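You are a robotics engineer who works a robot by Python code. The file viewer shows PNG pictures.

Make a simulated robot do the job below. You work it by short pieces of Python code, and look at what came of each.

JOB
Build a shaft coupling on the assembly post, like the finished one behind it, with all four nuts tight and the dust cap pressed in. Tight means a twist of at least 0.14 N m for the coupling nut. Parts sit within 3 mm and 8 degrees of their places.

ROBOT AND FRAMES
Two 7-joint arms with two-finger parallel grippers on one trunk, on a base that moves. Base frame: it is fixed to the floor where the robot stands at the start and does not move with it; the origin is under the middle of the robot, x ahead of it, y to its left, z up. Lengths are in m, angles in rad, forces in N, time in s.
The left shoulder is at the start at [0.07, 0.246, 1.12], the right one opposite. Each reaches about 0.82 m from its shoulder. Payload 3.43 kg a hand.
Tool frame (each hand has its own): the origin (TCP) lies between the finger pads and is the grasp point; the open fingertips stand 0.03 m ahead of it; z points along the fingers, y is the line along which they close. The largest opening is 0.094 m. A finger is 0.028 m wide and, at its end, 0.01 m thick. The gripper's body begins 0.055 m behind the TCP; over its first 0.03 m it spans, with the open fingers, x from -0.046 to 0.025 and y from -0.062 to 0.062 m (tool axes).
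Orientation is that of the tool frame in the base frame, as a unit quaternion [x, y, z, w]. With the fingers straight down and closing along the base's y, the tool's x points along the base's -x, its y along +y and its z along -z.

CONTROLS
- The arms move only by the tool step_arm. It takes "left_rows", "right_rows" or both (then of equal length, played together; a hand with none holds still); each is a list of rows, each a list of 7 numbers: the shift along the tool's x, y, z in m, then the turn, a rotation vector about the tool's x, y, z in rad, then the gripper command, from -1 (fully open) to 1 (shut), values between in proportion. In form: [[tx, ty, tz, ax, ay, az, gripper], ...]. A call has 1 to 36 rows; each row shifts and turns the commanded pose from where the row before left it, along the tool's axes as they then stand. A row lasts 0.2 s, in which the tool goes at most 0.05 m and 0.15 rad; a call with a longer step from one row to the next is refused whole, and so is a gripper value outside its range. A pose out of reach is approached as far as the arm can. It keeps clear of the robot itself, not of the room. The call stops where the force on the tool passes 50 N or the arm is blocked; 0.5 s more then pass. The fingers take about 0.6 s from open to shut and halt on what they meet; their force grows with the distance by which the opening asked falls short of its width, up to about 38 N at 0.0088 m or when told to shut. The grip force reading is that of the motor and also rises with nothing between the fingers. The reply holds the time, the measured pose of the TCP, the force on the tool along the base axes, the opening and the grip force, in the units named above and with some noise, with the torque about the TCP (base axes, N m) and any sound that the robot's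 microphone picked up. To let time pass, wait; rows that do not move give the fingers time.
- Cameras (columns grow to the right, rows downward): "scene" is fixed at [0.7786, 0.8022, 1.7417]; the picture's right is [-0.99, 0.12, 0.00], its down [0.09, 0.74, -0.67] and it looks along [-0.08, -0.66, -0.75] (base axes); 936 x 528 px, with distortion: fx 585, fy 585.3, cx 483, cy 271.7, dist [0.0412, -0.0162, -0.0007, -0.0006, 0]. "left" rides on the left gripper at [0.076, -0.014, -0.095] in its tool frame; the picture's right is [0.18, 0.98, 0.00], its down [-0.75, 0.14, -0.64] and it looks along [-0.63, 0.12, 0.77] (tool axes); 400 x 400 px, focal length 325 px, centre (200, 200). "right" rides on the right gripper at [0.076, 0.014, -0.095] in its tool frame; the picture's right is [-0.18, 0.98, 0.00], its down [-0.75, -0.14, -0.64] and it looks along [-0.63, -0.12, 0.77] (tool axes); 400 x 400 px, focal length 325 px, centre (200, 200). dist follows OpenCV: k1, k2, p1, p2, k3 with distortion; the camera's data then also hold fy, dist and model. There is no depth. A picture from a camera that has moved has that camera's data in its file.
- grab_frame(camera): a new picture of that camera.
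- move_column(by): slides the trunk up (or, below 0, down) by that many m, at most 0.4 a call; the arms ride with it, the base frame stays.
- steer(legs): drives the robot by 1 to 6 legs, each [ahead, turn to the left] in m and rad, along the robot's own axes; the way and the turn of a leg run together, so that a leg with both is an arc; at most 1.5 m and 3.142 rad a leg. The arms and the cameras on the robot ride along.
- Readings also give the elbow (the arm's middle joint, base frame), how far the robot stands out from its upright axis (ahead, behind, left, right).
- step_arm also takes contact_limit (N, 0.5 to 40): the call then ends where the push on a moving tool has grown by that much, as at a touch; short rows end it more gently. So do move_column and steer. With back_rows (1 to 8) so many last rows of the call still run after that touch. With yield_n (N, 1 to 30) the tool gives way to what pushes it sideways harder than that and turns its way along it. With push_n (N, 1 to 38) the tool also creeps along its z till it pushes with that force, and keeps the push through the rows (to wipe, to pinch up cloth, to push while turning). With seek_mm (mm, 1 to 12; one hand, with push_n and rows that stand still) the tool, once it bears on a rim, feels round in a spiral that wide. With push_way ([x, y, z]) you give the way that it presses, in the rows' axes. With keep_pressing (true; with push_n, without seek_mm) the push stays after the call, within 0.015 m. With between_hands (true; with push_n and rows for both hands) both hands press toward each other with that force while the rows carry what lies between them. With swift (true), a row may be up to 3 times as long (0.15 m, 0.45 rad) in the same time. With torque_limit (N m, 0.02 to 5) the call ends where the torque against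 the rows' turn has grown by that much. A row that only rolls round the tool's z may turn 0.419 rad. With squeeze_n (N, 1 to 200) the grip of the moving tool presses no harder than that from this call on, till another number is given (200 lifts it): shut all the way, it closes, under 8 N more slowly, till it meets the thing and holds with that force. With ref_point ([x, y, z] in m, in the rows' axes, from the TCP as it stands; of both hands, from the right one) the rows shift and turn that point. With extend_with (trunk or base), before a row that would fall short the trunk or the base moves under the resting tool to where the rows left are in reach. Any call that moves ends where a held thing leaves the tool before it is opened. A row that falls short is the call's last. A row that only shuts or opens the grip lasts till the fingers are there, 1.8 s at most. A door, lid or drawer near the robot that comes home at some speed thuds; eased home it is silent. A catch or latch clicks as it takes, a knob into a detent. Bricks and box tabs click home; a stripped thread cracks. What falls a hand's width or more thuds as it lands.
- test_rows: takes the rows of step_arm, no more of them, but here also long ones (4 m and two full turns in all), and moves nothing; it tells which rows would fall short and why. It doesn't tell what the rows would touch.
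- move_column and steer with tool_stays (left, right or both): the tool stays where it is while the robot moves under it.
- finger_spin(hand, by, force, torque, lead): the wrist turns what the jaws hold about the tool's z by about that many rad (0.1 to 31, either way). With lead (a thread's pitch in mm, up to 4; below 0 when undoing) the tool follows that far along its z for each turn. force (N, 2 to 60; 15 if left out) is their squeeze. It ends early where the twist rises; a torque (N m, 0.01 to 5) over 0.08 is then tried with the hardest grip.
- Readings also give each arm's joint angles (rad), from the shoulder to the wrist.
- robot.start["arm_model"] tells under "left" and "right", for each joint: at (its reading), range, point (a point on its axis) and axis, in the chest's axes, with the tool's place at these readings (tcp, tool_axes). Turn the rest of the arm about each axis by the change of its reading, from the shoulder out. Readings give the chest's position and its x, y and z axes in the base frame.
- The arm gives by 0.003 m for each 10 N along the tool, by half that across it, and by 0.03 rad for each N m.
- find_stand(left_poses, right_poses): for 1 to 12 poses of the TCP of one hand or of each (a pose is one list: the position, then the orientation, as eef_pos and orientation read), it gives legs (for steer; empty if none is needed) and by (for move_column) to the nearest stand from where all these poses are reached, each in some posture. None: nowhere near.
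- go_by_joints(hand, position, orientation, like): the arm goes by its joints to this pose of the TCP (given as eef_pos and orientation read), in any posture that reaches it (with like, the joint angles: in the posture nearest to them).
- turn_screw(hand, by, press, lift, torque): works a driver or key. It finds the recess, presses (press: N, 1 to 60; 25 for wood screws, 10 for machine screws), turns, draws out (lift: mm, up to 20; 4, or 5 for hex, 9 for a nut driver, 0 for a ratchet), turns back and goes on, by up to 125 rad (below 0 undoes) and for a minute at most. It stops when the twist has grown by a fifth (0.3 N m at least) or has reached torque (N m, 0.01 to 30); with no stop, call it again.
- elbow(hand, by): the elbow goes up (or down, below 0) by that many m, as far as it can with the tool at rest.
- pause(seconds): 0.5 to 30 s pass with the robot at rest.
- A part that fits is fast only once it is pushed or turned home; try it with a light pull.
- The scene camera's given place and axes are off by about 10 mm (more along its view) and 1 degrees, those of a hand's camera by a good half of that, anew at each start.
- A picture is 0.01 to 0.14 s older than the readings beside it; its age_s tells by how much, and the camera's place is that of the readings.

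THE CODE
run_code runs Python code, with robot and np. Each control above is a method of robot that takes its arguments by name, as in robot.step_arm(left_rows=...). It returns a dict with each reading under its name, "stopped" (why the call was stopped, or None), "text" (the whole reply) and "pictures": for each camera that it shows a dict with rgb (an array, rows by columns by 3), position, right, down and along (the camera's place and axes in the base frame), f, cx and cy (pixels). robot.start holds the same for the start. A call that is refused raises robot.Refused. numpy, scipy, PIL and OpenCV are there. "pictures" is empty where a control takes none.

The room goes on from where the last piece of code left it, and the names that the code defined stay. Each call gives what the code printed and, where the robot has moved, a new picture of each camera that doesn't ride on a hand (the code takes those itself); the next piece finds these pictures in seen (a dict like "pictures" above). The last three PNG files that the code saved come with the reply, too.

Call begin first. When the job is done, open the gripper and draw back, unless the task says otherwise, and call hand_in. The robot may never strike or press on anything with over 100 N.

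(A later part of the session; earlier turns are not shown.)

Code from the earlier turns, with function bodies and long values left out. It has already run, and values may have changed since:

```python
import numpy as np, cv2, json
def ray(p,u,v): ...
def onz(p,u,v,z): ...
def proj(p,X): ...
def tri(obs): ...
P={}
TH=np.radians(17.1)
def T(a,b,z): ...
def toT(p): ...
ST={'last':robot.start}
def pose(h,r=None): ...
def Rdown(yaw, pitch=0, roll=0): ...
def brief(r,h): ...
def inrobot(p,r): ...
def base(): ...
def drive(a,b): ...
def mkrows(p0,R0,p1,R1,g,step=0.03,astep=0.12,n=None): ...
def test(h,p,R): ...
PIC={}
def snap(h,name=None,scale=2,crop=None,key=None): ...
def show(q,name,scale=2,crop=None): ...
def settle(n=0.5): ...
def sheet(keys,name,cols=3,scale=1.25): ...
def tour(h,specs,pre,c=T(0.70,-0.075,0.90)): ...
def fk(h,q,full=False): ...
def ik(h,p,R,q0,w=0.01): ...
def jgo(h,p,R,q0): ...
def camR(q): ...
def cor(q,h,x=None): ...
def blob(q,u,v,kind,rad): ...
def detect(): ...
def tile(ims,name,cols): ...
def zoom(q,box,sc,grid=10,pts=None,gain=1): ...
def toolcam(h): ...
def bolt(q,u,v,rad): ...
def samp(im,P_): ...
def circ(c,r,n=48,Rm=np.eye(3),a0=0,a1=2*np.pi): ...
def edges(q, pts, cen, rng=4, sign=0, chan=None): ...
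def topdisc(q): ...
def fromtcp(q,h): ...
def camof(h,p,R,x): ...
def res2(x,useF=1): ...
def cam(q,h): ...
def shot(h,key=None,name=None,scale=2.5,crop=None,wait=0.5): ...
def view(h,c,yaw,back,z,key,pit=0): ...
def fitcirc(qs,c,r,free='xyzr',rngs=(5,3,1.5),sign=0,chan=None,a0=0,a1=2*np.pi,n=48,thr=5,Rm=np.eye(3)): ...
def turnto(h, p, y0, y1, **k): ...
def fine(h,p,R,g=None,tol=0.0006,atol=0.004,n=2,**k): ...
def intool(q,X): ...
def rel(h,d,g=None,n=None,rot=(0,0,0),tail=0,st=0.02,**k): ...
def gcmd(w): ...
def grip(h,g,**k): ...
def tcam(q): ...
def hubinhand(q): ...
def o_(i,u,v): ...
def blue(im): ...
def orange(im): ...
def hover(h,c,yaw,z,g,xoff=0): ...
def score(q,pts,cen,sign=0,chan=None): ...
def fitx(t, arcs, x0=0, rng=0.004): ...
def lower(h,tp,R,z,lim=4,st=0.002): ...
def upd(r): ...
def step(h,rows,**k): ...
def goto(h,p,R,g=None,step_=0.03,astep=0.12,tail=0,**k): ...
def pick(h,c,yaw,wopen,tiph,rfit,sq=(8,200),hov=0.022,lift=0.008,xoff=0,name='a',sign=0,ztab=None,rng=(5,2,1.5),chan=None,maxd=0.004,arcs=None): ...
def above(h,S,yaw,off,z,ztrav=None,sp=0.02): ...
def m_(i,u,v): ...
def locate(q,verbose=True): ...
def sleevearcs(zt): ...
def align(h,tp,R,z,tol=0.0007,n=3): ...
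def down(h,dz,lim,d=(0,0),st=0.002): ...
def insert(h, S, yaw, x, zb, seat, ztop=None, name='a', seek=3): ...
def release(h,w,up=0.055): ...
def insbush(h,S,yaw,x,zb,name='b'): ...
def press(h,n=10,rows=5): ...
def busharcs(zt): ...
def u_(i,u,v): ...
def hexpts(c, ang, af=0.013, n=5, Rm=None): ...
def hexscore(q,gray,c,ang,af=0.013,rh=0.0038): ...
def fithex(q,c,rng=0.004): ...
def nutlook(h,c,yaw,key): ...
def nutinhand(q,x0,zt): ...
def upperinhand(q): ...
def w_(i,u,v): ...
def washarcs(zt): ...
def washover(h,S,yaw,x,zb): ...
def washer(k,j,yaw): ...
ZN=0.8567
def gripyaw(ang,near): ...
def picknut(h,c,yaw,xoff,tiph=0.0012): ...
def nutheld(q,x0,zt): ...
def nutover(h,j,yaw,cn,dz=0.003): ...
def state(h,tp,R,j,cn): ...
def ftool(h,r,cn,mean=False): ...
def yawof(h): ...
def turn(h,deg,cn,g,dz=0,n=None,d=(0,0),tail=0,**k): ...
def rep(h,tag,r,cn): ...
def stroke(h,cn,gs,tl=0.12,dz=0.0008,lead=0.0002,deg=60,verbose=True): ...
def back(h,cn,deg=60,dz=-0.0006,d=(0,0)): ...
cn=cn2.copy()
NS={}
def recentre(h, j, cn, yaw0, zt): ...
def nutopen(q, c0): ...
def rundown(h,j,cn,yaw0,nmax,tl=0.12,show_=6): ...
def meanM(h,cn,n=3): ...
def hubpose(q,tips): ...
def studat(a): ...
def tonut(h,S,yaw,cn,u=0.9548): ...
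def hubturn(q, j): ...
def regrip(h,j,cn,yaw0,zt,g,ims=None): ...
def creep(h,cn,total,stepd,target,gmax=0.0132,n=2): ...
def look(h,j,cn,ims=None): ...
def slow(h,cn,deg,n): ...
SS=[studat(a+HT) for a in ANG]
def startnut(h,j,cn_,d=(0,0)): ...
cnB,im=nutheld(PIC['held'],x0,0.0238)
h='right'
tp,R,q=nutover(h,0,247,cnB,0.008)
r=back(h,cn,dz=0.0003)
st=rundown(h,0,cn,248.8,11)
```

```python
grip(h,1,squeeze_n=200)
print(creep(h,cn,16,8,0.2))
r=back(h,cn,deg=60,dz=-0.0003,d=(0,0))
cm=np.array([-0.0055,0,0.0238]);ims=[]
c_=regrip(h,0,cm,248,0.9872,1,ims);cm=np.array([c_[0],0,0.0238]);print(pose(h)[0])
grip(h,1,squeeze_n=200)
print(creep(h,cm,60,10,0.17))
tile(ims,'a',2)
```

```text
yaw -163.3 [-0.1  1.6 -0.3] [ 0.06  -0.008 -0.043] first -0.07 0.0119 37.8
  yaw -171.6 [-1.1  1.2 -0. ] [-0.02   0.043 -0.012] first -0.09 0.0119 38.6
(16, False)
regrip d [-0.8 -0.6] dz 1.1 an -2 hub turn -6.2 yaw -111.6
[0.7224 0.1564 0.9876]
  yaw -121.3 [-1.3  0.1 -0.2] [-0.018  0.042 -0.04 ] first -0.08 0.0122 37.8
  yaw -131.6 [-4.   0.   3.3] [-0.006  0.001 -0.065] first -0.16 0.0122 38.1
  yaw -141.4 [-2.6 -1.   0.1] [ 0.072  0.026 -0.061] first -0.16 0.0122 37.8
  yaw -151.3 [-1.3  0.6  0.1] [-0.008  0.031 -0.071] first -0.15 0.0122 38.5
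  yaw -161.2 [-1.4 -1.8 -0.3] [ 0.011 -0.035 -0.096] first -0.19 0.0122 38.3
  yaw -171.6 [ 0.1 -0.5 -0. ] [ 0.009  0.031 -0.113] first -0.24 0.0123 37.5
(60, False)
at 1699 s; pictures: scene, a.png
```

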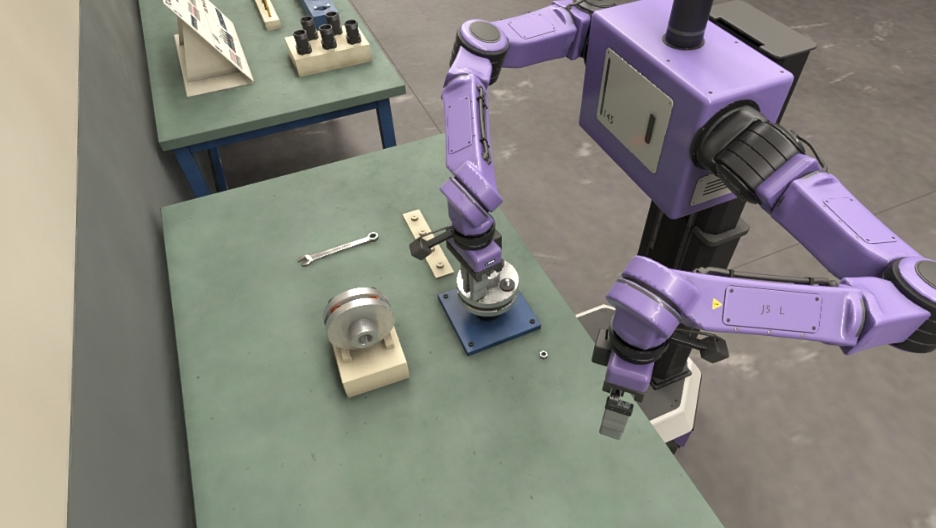

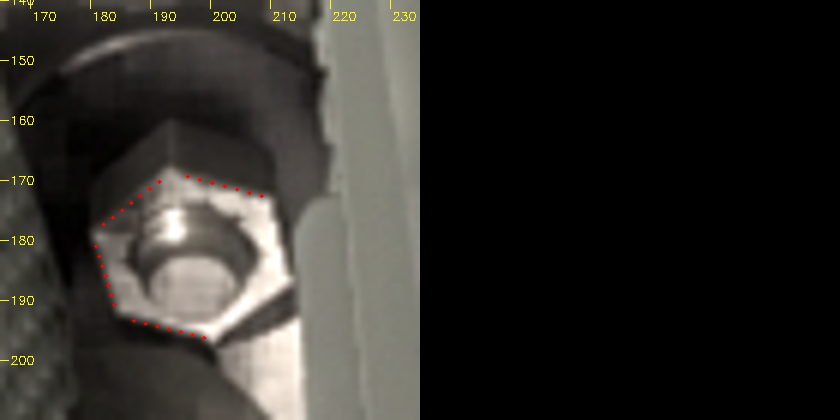

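```python
r=back(h,cm,deg=62,dz=-0.0002)
cm=np.array([-0.0052,0,0.0238]);ims=[]
c_=regrip(h,0,cm,250,0.9869,1,ims);cm=np.array([c_[0],0,0.0238]);print(pose(h)[0])
grip(h,1,squeeze_n=200)
print(creep(h,cm,30,5,0.19,gmax=0.0127))
r=back(h,cm,deg=5,dz=0)
c_,an_,hub_=look(h,0,cm,ims)
tile(ims,'a',2)
```

```text
regrip d [-0.2  0.4] dz -0.1 an 0 hub turn -5.9 yaw -109.9
[0.7229 0.1567 0.9869]
  yaw -114.5 [-0.6 -2.1  0.1] [-0.004 -0.051 -0.147] first -0.19 0.012 37.7
  yaw -119.4 [-1.1 -1.8 -0. ] [ 0.024  0.05  -0.079] first -0.28 0.012 38.7
  yaw -124.4 [-1.2 -1.2  0. ] [ 0.051 -0.021 -0.106] first -0.26 0.0122 37.6
  yaw -129.3 [-1.4 -1.5  0. ] [ 0.048  0.012 -0.123] first -0.31 0.0123 38.0
  yaw -134.6 [-1.1 -0.3  0.3] [-0.007 -0.015 -0.087] first -0.13 0.0123 38.2
  yaw -139.4 [-2.4 -1.2 -0.1] [ 0.013 -0.005 -0.126] first -0.31 0.0124 38.2
(30, False)
nut [-6.   0.4 24.5] an 0 s 12 hub -7.1 flats at yaw -134.7 rel. to hub -127.7
at 1720 s; pictures: scene, a.png
```

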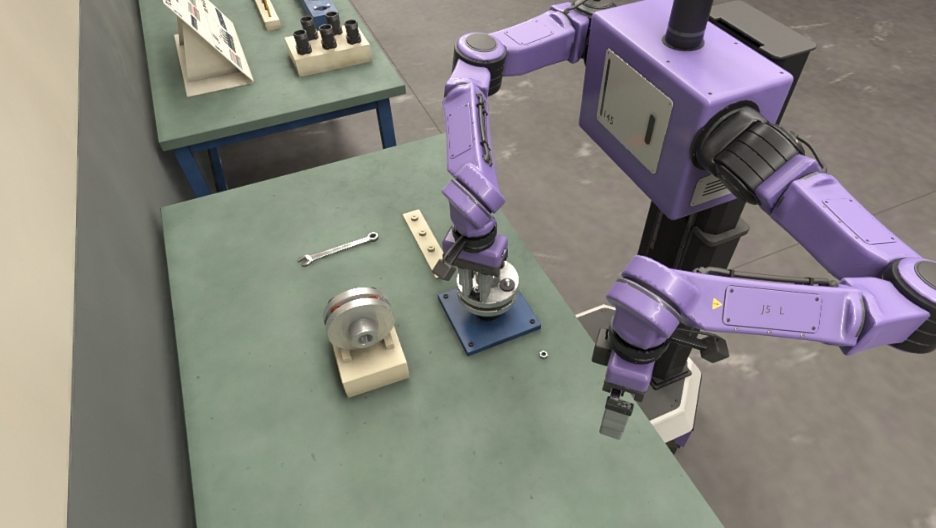

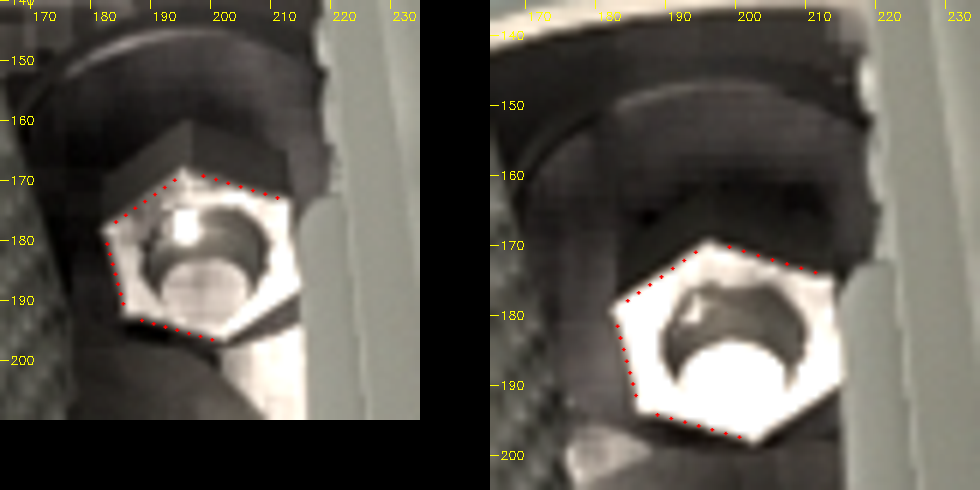

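```python
def final(h,j,x,nst,ymin,ims):
    cm=np.array([x,0,0.0238])
    c_=regrip(h,j,cm,0,0.9866,1,ims);cm=np.array([c_[0],0,0.0238]);print(pose(h)[0])
    grip(h,1,squeeze_n=200)
    for i in range(nst):
        m,m1,g=slow(h,cm,3.5,3)
        if g>0.0129 or (yawof(h)-ymin+180)%360-180<0: break
    back(h,cm,deg=6,dz=0)
    return look(h,j,cm,ims)
rel(h,[-0.0035,0.0002,0.0004],n=2,tail=1)
ims=[];final(h,0,-0.002,5,197,ims);final(h,0,-0.0028,4,197,ims);tile(ims,'a',4)
```

```text
regrip d [0.4 0.2] dz 0.2 an 0 hub turn -7.3 yaw -134.7
[0.7234 0.1519 0.9865]
  yaw -137.9 [ 1.   2.2 -3. ] [ 0.013 -0.023 -0.124] first -0.26 0.0122
  yaw -141.3 [ 0.6  1.4 -3.8] [ 0.045 -0.001 -0.101] first -0.26 0.0121
  yaw -145.0 [ 1.4  2.3 -3.3] [ 0.022 -0.046 -0.133] first -0.26 0.0125
  yaw -148.3 [-0.2  1.5 -2.9] [ 0.021  0.002 -0.158] first -0.29 0.0125
  yaw -152.1 [-0.5  0.6 -0.5] [ 0.033  0.027 -0.139] first -0.26 0.0125
nut [-1.8  1.2 23.3] an 2 s 10 hub -7.4 flats at yaw -148.4 rel. to hub -141.0
regrip d [-0.4 -0.8] dz 0.5 an 0 hub turn -6.5 yaw -146.4
[0.7237 0.1535 0.985 ]
  yaw -149.7 [-0.8  0.8 -0.2] [ 0.007  0.03  -0.134] first -0.25 0.0122
  yaw -152.8 [-0.4  1.  -0.4] [-0.019 -0.005 -0.107] first -0.28 0.012
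  yaw -156.6 [-0.2  0.8 -0.5] [ 0.002 -0.031 -0.124] first -0.29 0.0126
  yaw -160.0 [-1.7  0.6  3.5] [ 0.022  0.021 -0.158] first -0.12 0.0126
nut [-3.   0.2 24.1] an 0 s 10 hub -6.8 flats at yaw -154.5 rel. to hub -147.7
at 1757 s; pictures: scene, a.png
```

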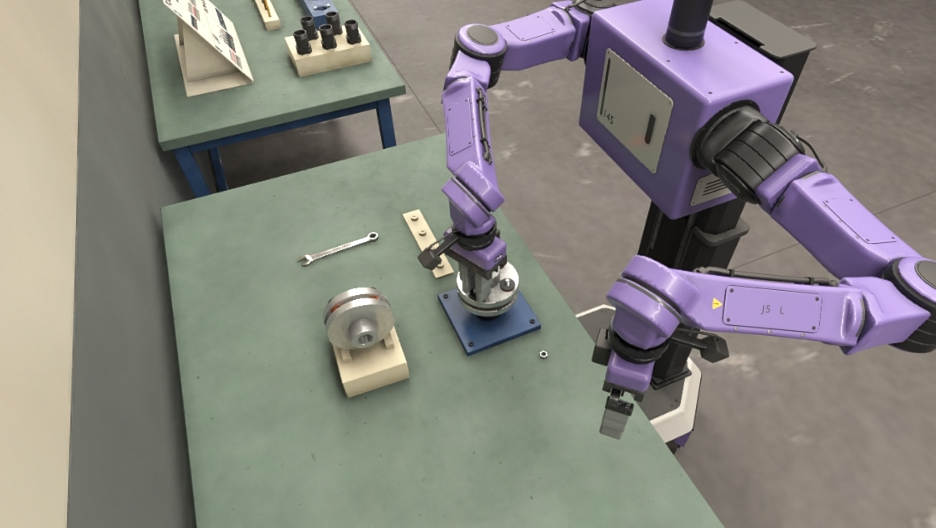

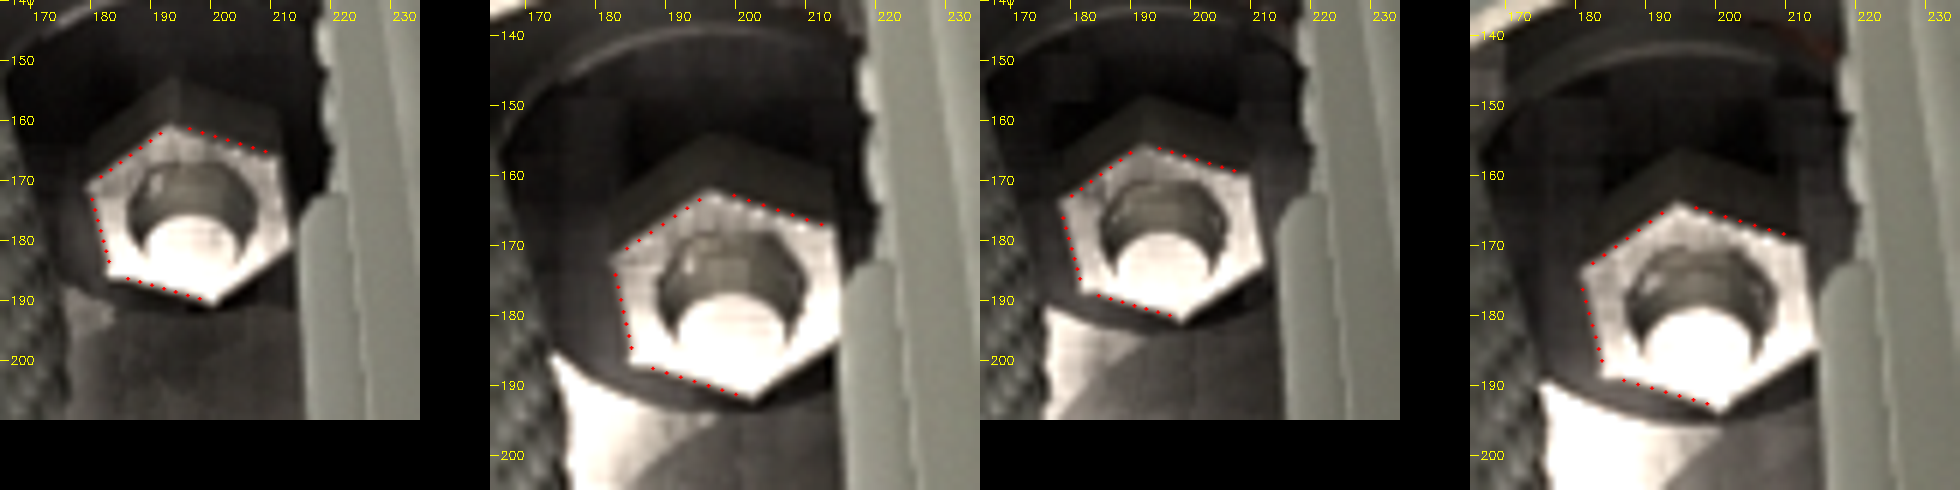

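```python
rel(h,[0,0,-0.05],st=0.008)
goto(h,T(0.72,-0.22,1.045),Rdown(150),step_=0.03)
goto(h,np.r_[P['cap'][:2],1.02],Rdown(100),g=gcmd(0.06),step_=0.03)
goto(h,np.r_[P['cap'][:2],0.95],Rdown(100),step_=0.03)
qc=shot(h,'cap1')
h='left';print(toT(P['nutD']),toT(pose(h)[0]),yawof(h))
goto(h,np.r_[(P['nutD']+T(0,0.0,0))[:2],1.0],Rdown(-45),g=gcmd(0.032),step_=0.03)
qd=shot(h,'nD0')
tile([zoom(qc,(0,0,400,400),2,0),zoom(qd,(0,0,400,400),2,0,[proj(qd,P['nutD'])])],'a',2)
```

```text
[0.6549 0.0382 0.858 ] [0.6605 0.2403 1.0528] -44.86680939176202
at 1767 s; pictures: scene, a.png
```

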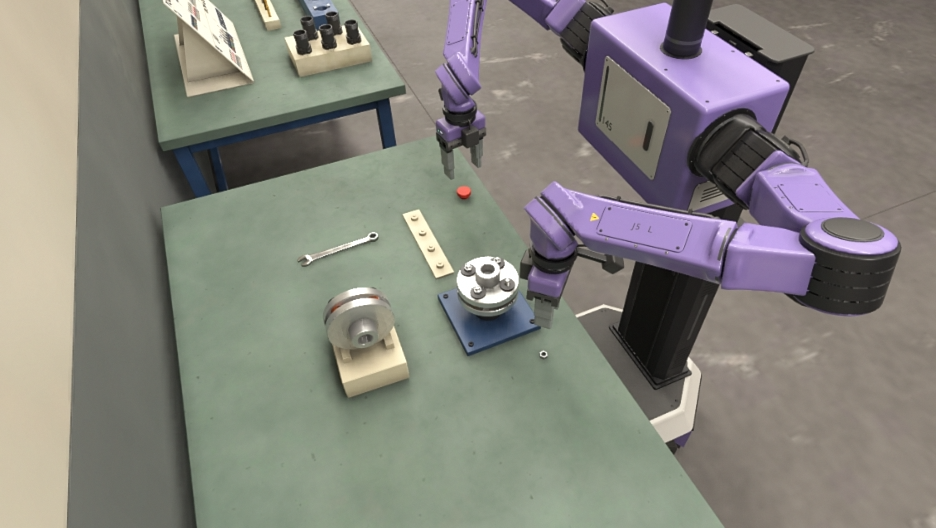

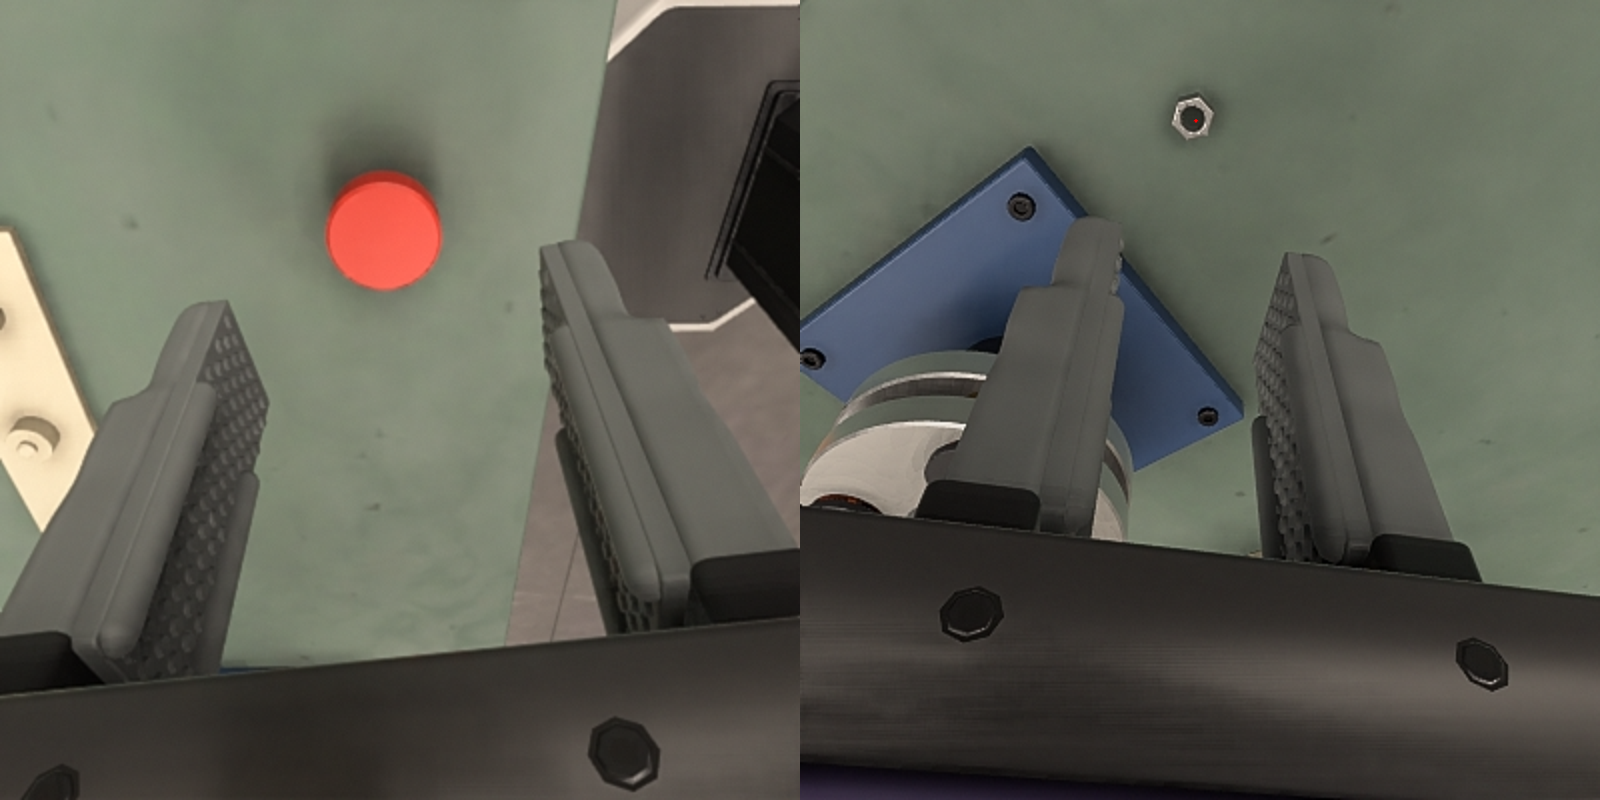

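```python
cc0,a_,s_=fithex(qd,P['nutD']);ang=np.degrees(a_-TH)%60;print(toT(cc0),ang,s_)
yd=gripyaw(ang,-69);print(yd)
goto(h,np.r_[cc0[:2],1.0],Rdown(yd),g=gcmd(0.032))
r=goto(h,np.r_[cc0[:2],0.915],Rdown(yd),step_=0.01,contact_limit=5);print(r['stopped'])
cc,ang,im=nutlook(h,cc0,yd,'nD');tile([im,zoom(PIC['nD'],(0,0,400,400),1.5,0)],'a',2)
```

```text
[0.6536 0.0377 0.858 ] 39.81341110136439 15.42797809301258
-50.18658889863561
None
nut [0.6553 0.0376 0.858 ] flat normal 39.4 score 15.0
at 1773 s; pictures: scene, a.png
```

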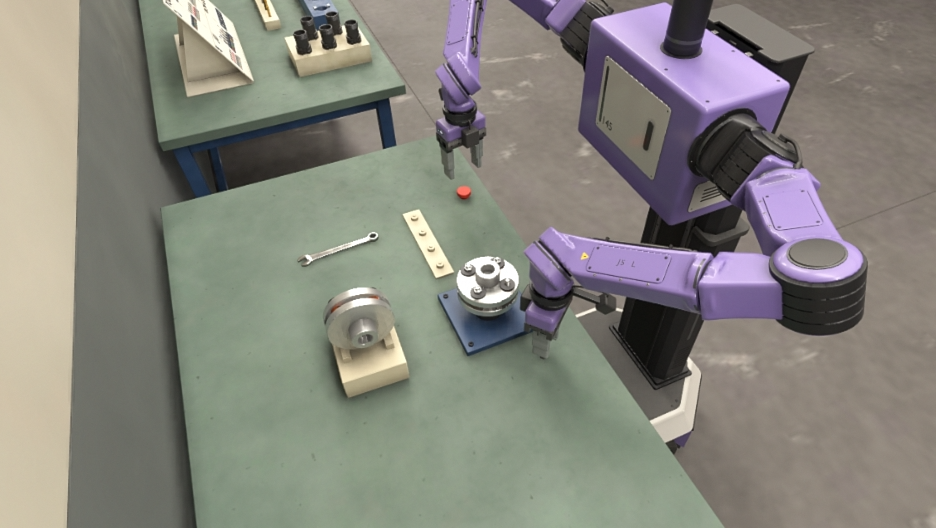

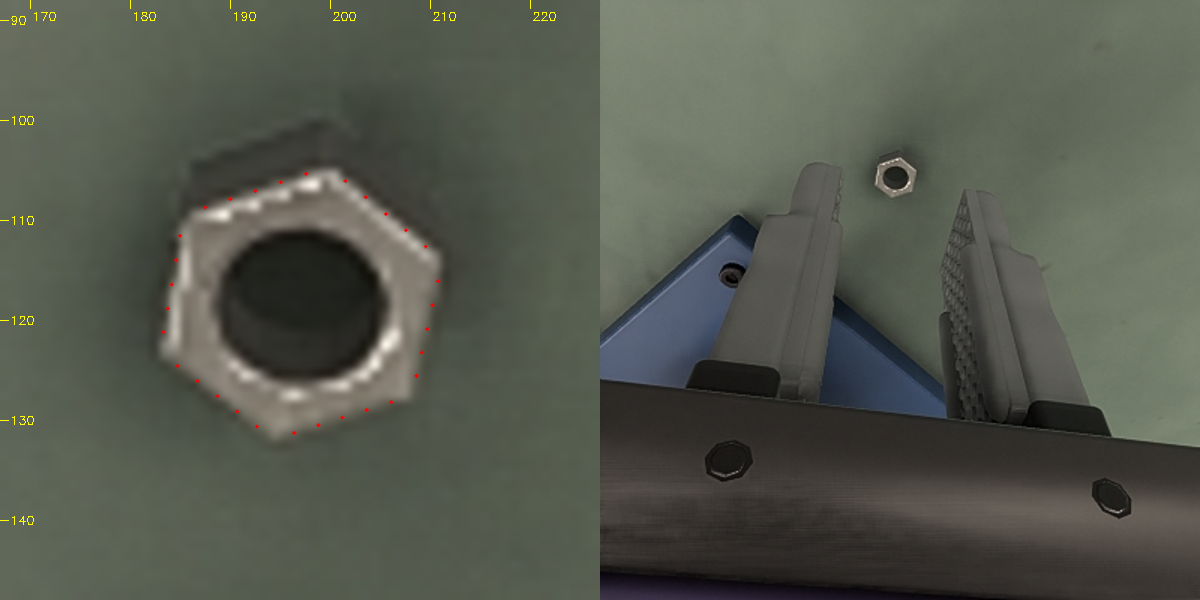

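```python
cc[2]=ZN
x0,x1,ims=picknut('left',cc,gripyaw(ang,-50),xoff=-0.0075)
cnD,im=nutheld(PIC['held'],x0,0.0238);tile(ims+[im],'a',3);print(x0,x1,cnD)
```

```text
seen [0.655  0.0366 0.8567] 38.130417321947164 14.809450108578364
down: z 0.8806 stop True F [0.03, -0.22, 0.78] gap 0.028
left t 1779.9 T [0.6488 0.0424 0.8815] z [ 0.0027 -0.005  -1.    ] yaw -50.7 F [0.7, 0.0, -0.9] M [0.02, 0.01, -0.03] gap 0.028 gf 0.0 stop None
left t 1782.5 T [0.6488 0.0426 0.8812] z [ 0.0027 -0.005  -1.    ] yaw -50.7 F [0.3, -1.0, 0.3] M [-0.01, 0.0, -0.03] gap 0.0121 gf 34.0 stop None
left t 1783.8 T [0.6499 0.0431 0.8879] z [ 0.0027 -0.005  -1.    ] yaw -50.7 F [-1.3, -0.9, 0.7] M [0.02, 0.0, 0.03] gap 0.0121 gf 34.5 stop None
before closing [-0.0069  0.0001  0.0235] 30.392458337680818 15.762984333214733
nut x each [-3.4 -7.3] all -7.1
nut in hand [-7.3 -0.5 23.8] 5.7
-0.0068641241786759465 -0.007064124178675953 [-0.0073 -0.0005  0.0238]
at 1784 s; pictures: scene, a.png
```

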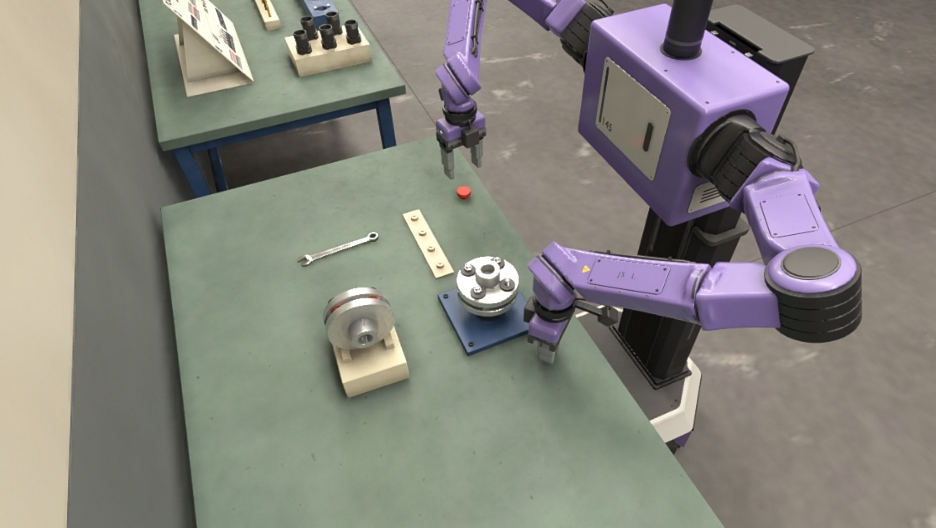

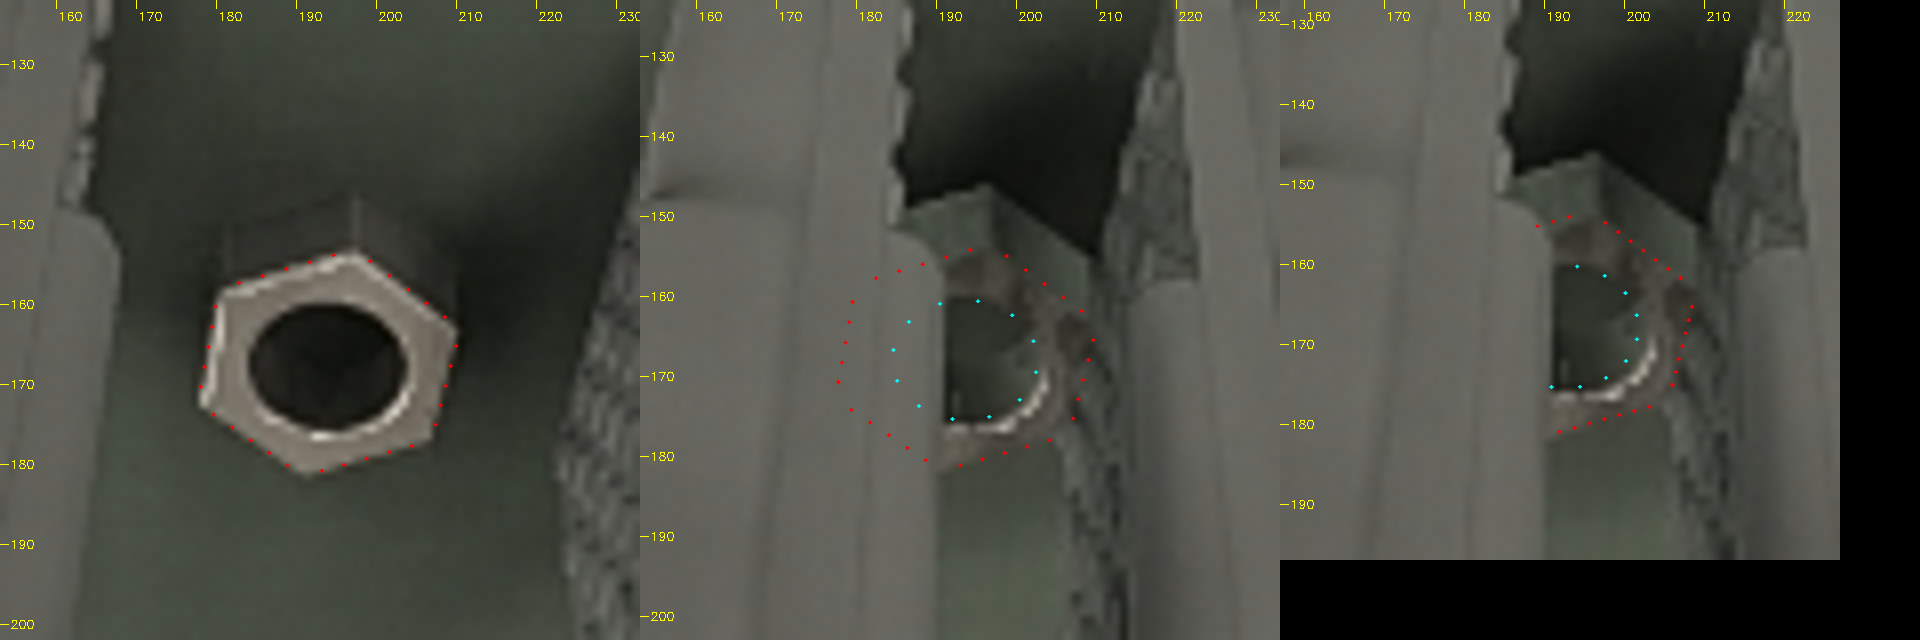

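```python
h='left';cnD=np.array([-0.0071,-0.0002,0.0238])
p=pose(h)[0];goto(h,np.r_[p[:2],1.035],pose(h)[1],step_=0.02)
R=Rdown(-23);goto(h,np.r_[SS[1][:2],1.035]-R[:,0]*cnD[0],R,step_=0.02)
print(ST['last']['left_joint angles'],ST['last']["left joints allow a turn about the tool's z of"])
q=locate(shot(h,'s1'),False)
tile([zoom(q,(130,30,290,190),6,10,[proj(q,circ(SS[1],0.003,12))],gain=1.2),zoom(q,(0,0,400,400),2.4,0)],'a',2)
```

```text
[2.335, 0.682, 0.941, 2.051, -0.656, -1.496, 1.143] [5.061, -2.967]
at 1788 s; pictures: scene, a.png
```

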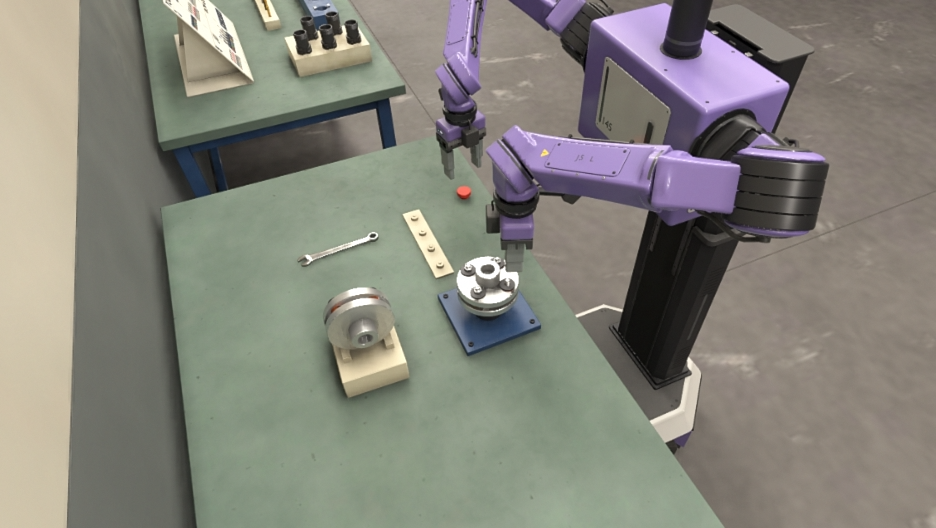

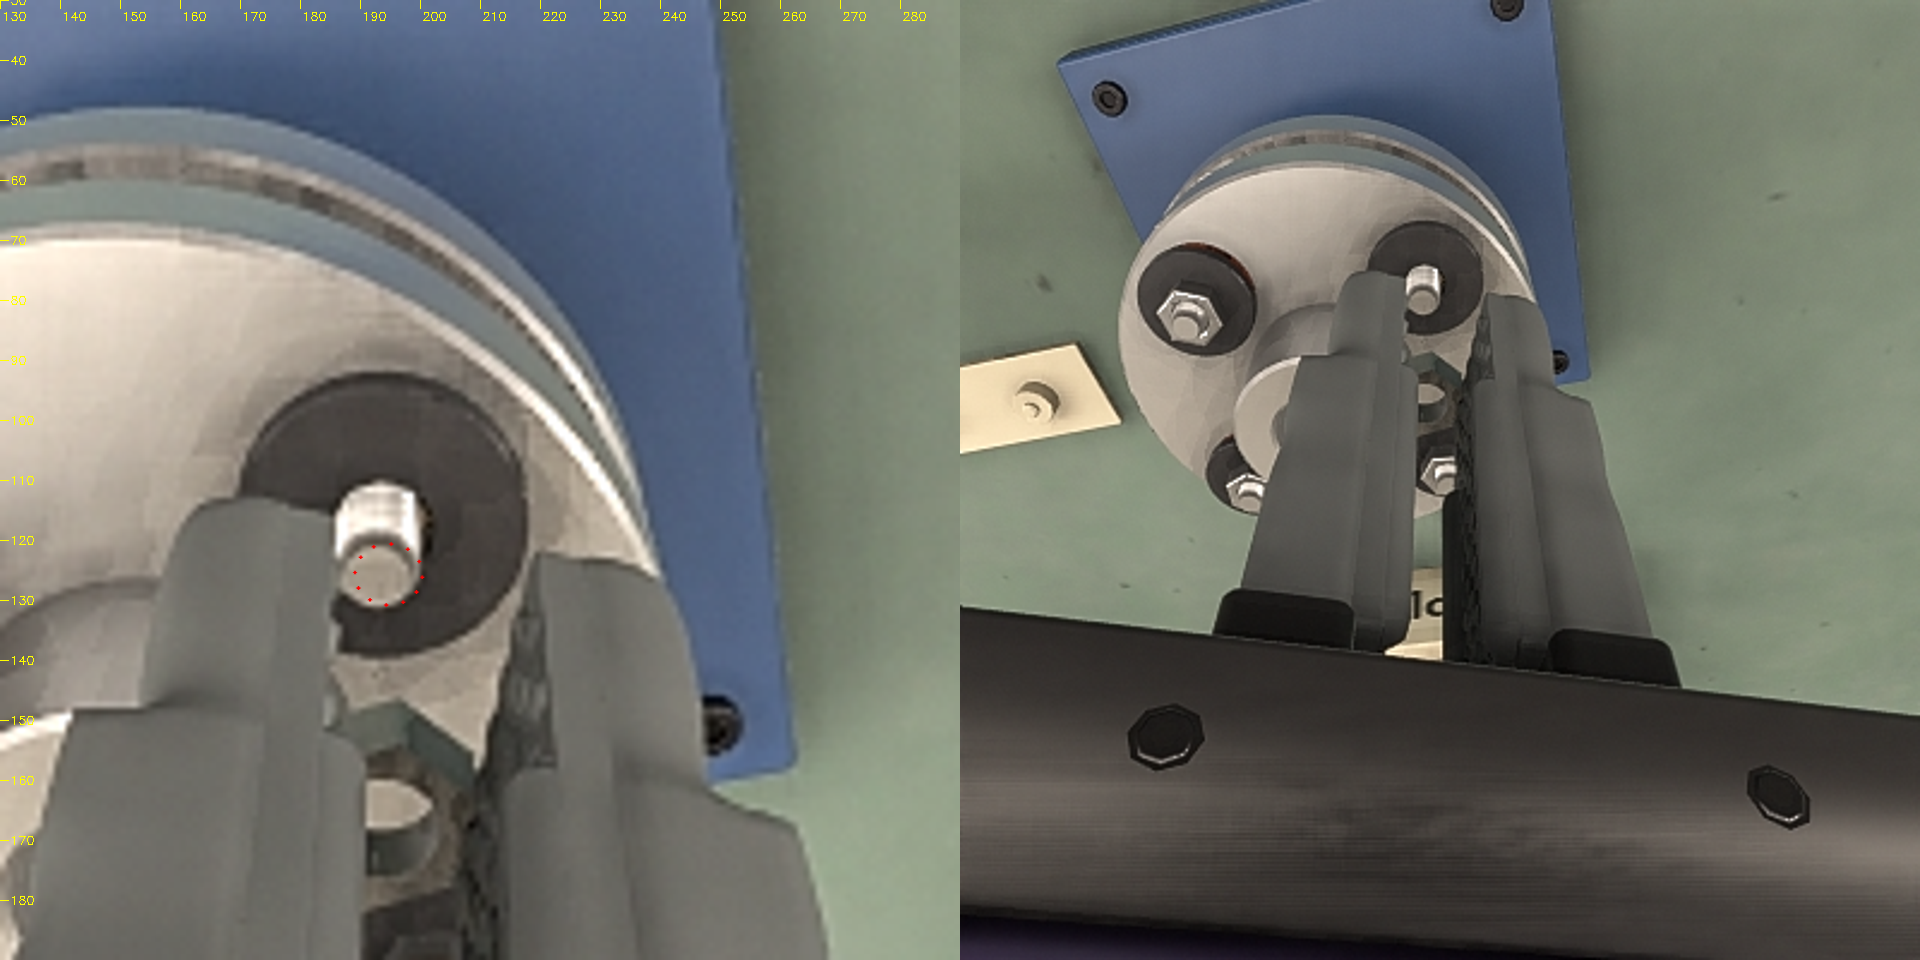

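```python
S1=onz(q,193.0,125.7,0.966);print(toT(S1),toT(SS[1]));SS[1]=S1
tp,R,q=nutover(h,1,-23,cnD,0.008)
ok=startnut(h,1,cnD,(0,0));print(ok)
```

```text
[ 0.6799 -0.0633  0.966 ] [ 0.6801 -0.0624  0.966 ]
align [ 1.6 -0.7 -0.2] tilt [-0. -3.]
align [ 0.4 -0.3  0.6] tilt [-0. -4.]
down: z 0.9917 stop True F [-0.43, 0.16, 0.06] gap 0.0121
nut underside below tip 4.9 stud-nut (tool) [-0.3 -0.2] tilt [ 2. -4.]
stroke t 1798 z 0.9925 yaw -80.7 F [ 2.5  0.4 -5.4] M [ 0.03  0.01 -0.04] gap 0.0121 gf 34.0 
nut underside below tip 4.2 stud-nut (tool) [-1.1  0.2] tilt [3. 1.]
True
at 1798 s; pictures: scene, a.png
```

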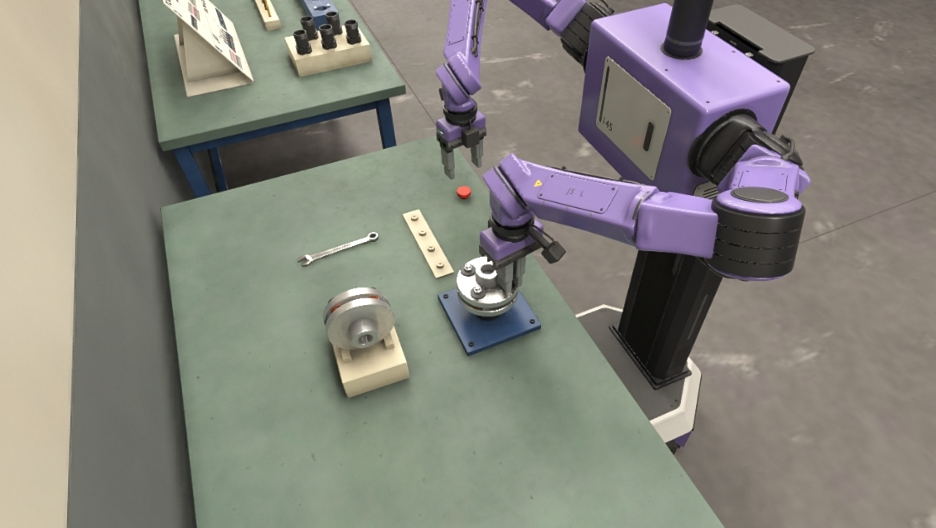

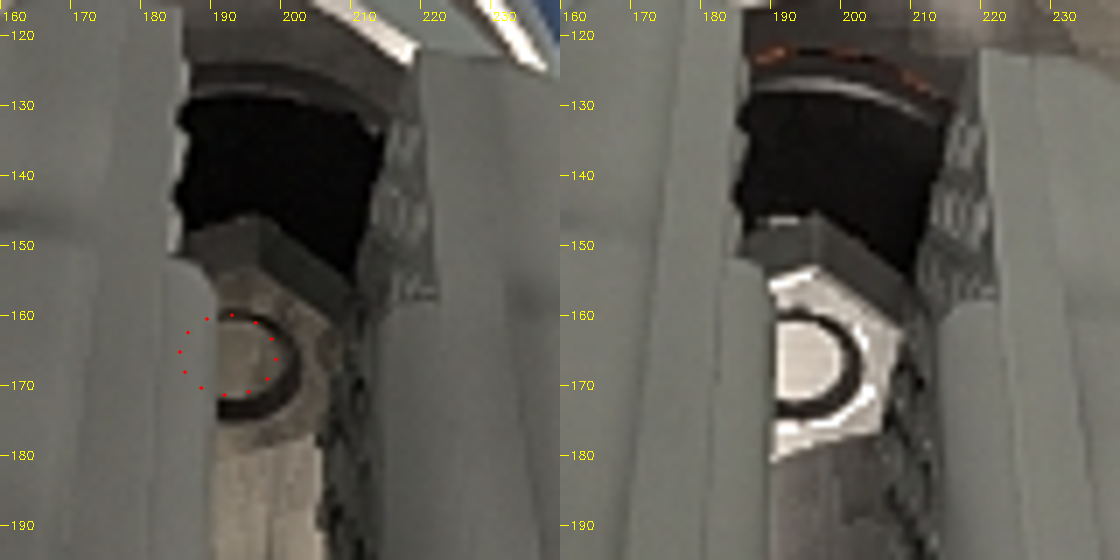

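```python
NS[1]=1
r=back(h,cn,dz=0.0006);rep(h,'back',r,cn)
st=rundown(h,1,cn,-20.7,3)
```

```text
back t 1801 z 0.9892 yaw -20.9 F [0.1 0.8 0.4] M [0.02 0.02 0.02] gap 0.0209 gf 0.1 
2: d [0.  0.4] dz -0.6 an 0 s 7 a 60 F [-0.6 -1.7  0.1] Mz -0.03 gap 0.0122
3: d [0.2 1.2] dz 0.3 an 0 s 6 a 60 F [-5.8 -1.   0.3] Mz -0.02 gap 0.0122
4: d [-1.  -0.8] dz -0.3 an 0 s 7 a 60 F [ 0.7 -1.7 -1.2] Mz -0.05 gap 0.0124
at 1823 s; pictures: scene, a.png
```

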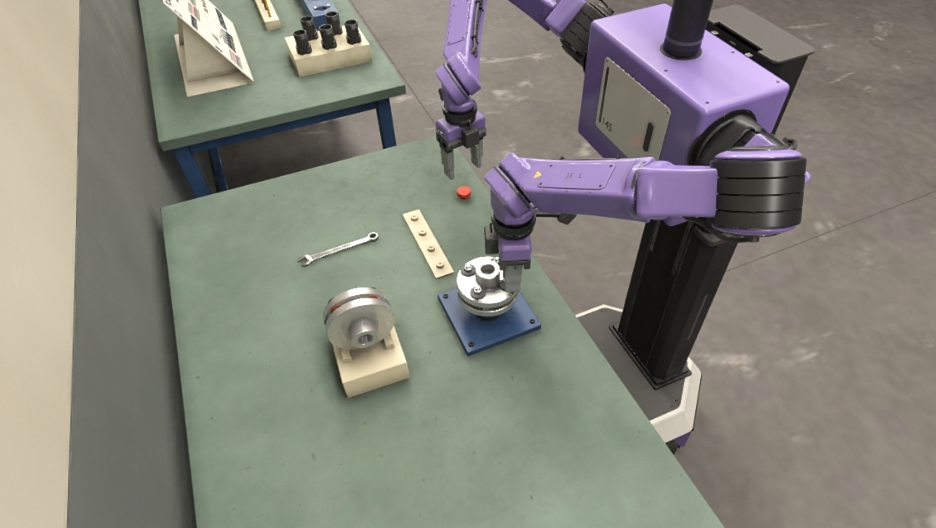

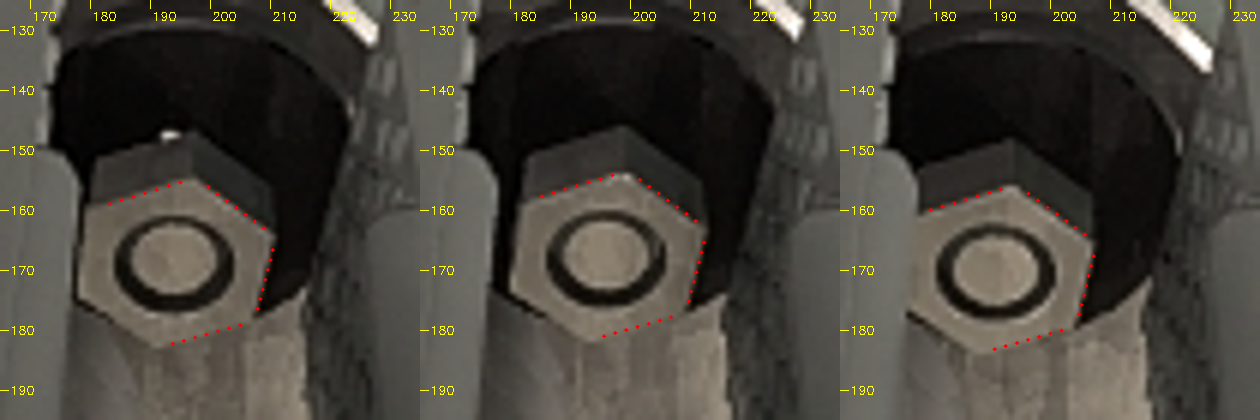

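```python
st=rundown(h,1,cn,-20.7,10);print(st,NS)
```

```text
5: d [-0.4 -0.8] dz -0.4 an -2 s 7 a 60 F [-0.3 -1.1 -2.2] Mz 0.01 gap 0.0125
6: d [-0.2  0.2] dz 0.6 an -2 s 7 a 60 F [ 0.3 -1.3 -2.6] Mz -0.01 gap 0.0123
7: d [0.  0.4] dz 0.2 an 0 s 7 a 60 F [-0.1 -1.5  0.4] Mz -0.02 gap 0.0125
8: d [1.2 0.4] dz -0.8 an -2 s 8 a 60 F [ 0.4 -0.6  0.1] Mz -0.02 gap 0.0124
9: d [-0.6 -0.8] dz 1.3 an -2 s 8 a 60 F [ 0.5 -0.5 -2.5] Mz -0.00 gap 0.0125
10: d [0. 1.] dz 0.9 an 0 s 8 a 60 F [-3.1 -1.7  0.3] Mz -0.01 gap 0.0123
11: d [ 0.6 -0.4] dz -1.1 an 0 s 8 a 60 F [-0.5 -1.3 -0.3] Mz -0.01 gap 0.0125
12: d [-0.2  0. ] dz 0.8 an 0 s 8 a 60 F [-2.  -2.3 -0.8] Mz 0.02 gap 0.0121
13: d [0.2 0.4] dz 0.8 an 2 s 8 a 60 F [-0.3 -1.4 -1. ] Mz -0.00 gap 0.0123
14: d [0.  1.6] dz 0.8 an 0 s 8 a 60 F [-4.6 -2.7  0.4] Mz -0.04 gap 0.0120
False {2: np.float64(26.04017725602669), 3: np.float64(23.92599688392001), 0: np.float64(23.766456368705065), 1: np.float64(14.003256162717879)}
at 1884 s; pictures: scene, a.png
```

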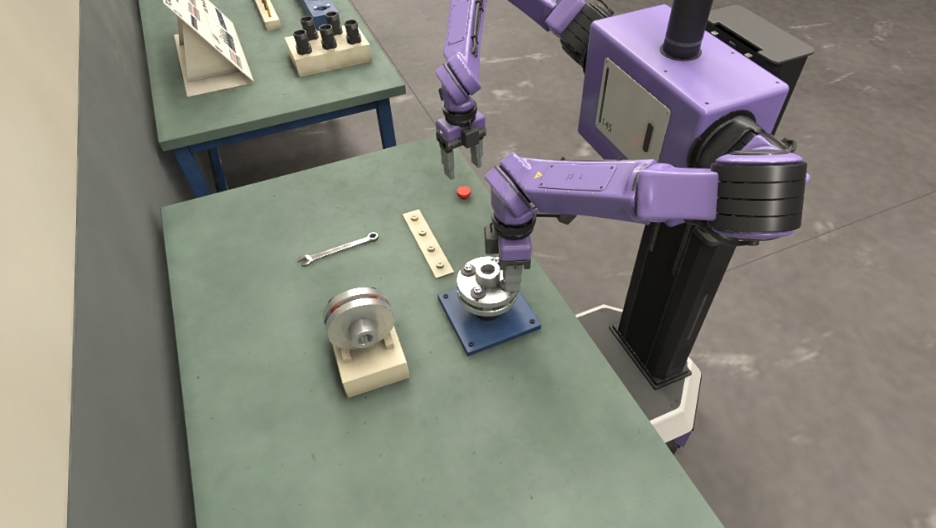

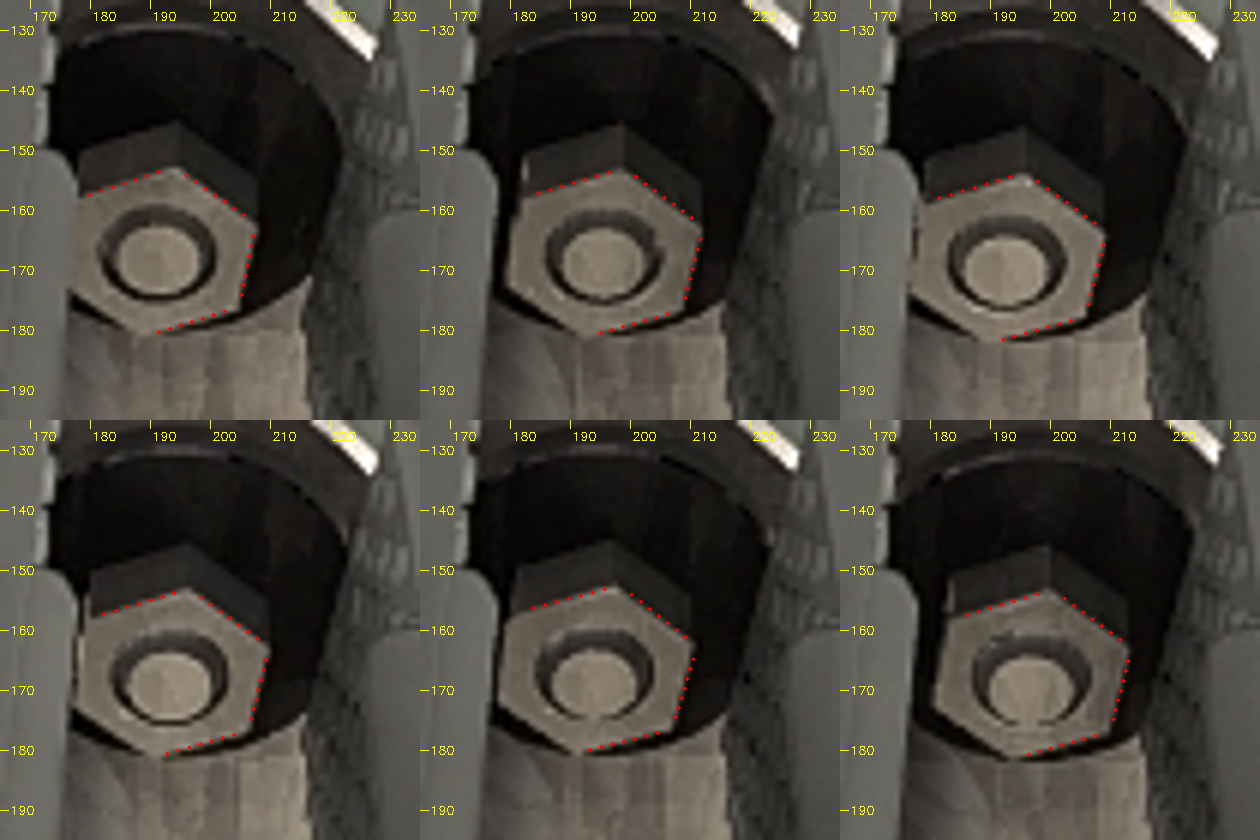

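```python
st=rundown(h,1,cn,-20.7,11);print(st,NS,yawof(h))
```

```text
15: d [ 0.4 -1.4] dz 0.9 an 0 s 8 a 60 F [-2.  -0.1 -3. ] Mz -0.01 gap 0.0121
16: d [-1.  -0.6] dz 1.5 an 0 s 8 a 60 F [-2.3 -2.6 -2.2] Mz -0.04 gap 0.0122
17: d [0.6 0.4] dz -0.9 an 0 s 8 a 60 F [-2.  -1.2  0.5] Mz -0.01 gap 0.0123
18: d [0.8 0.2] dz -1.3 an 0 s 8 a 60 F [-0.7 -1.4 -0.1] Mz -0.01 gap 0.0123
19: d [0.  0.4] dz 1.2 an 2 s 8 a 60 F [-2.3 -0.4 -2.3] Mz 0.01 gap 0.0122
20: d [-0.4 -0.4] dz -0.0 an 0 s 8 a 60 F [-0.1 -1.  -2.6] Mz -0.01 gap 0.0125
21: d [-0.2 -0.4] dz 0.7 an 0 s 8 a 60 F [-1.1 -1.1 -2.7] Mz 0.00 gap 0.0126
22: d [ 0.4 -0.4] dz 0.9 an 0 s 8 a 60 F [-1.9  0.7 -2.5] Mz 0.00 gap 0.0123
23: d [-0.2  0.2] dz 0.0 an 0 s 8 a 60 F [-0.3 -1.4 -1.5] Mz -0.05 gap 0.0123
  >> stopped in row 7 (left hand): the torque grew by the amount asked; the commanded pose is now the measured one
24: d [0.  0.2] dz 0.9 an 0 s 8 a 46 F [-0.8 -0.8 -0.3] Mz 0.04 gap 0.0125
True {2: np.float64(26.04017725602669), 3: np.float64(23.92599688392001), 0: np.float64(23.766456368705065), 1: np.float64(23.771932533677887)} -66.79436757985734
at 1942 s; pictures: scene, a.png
```

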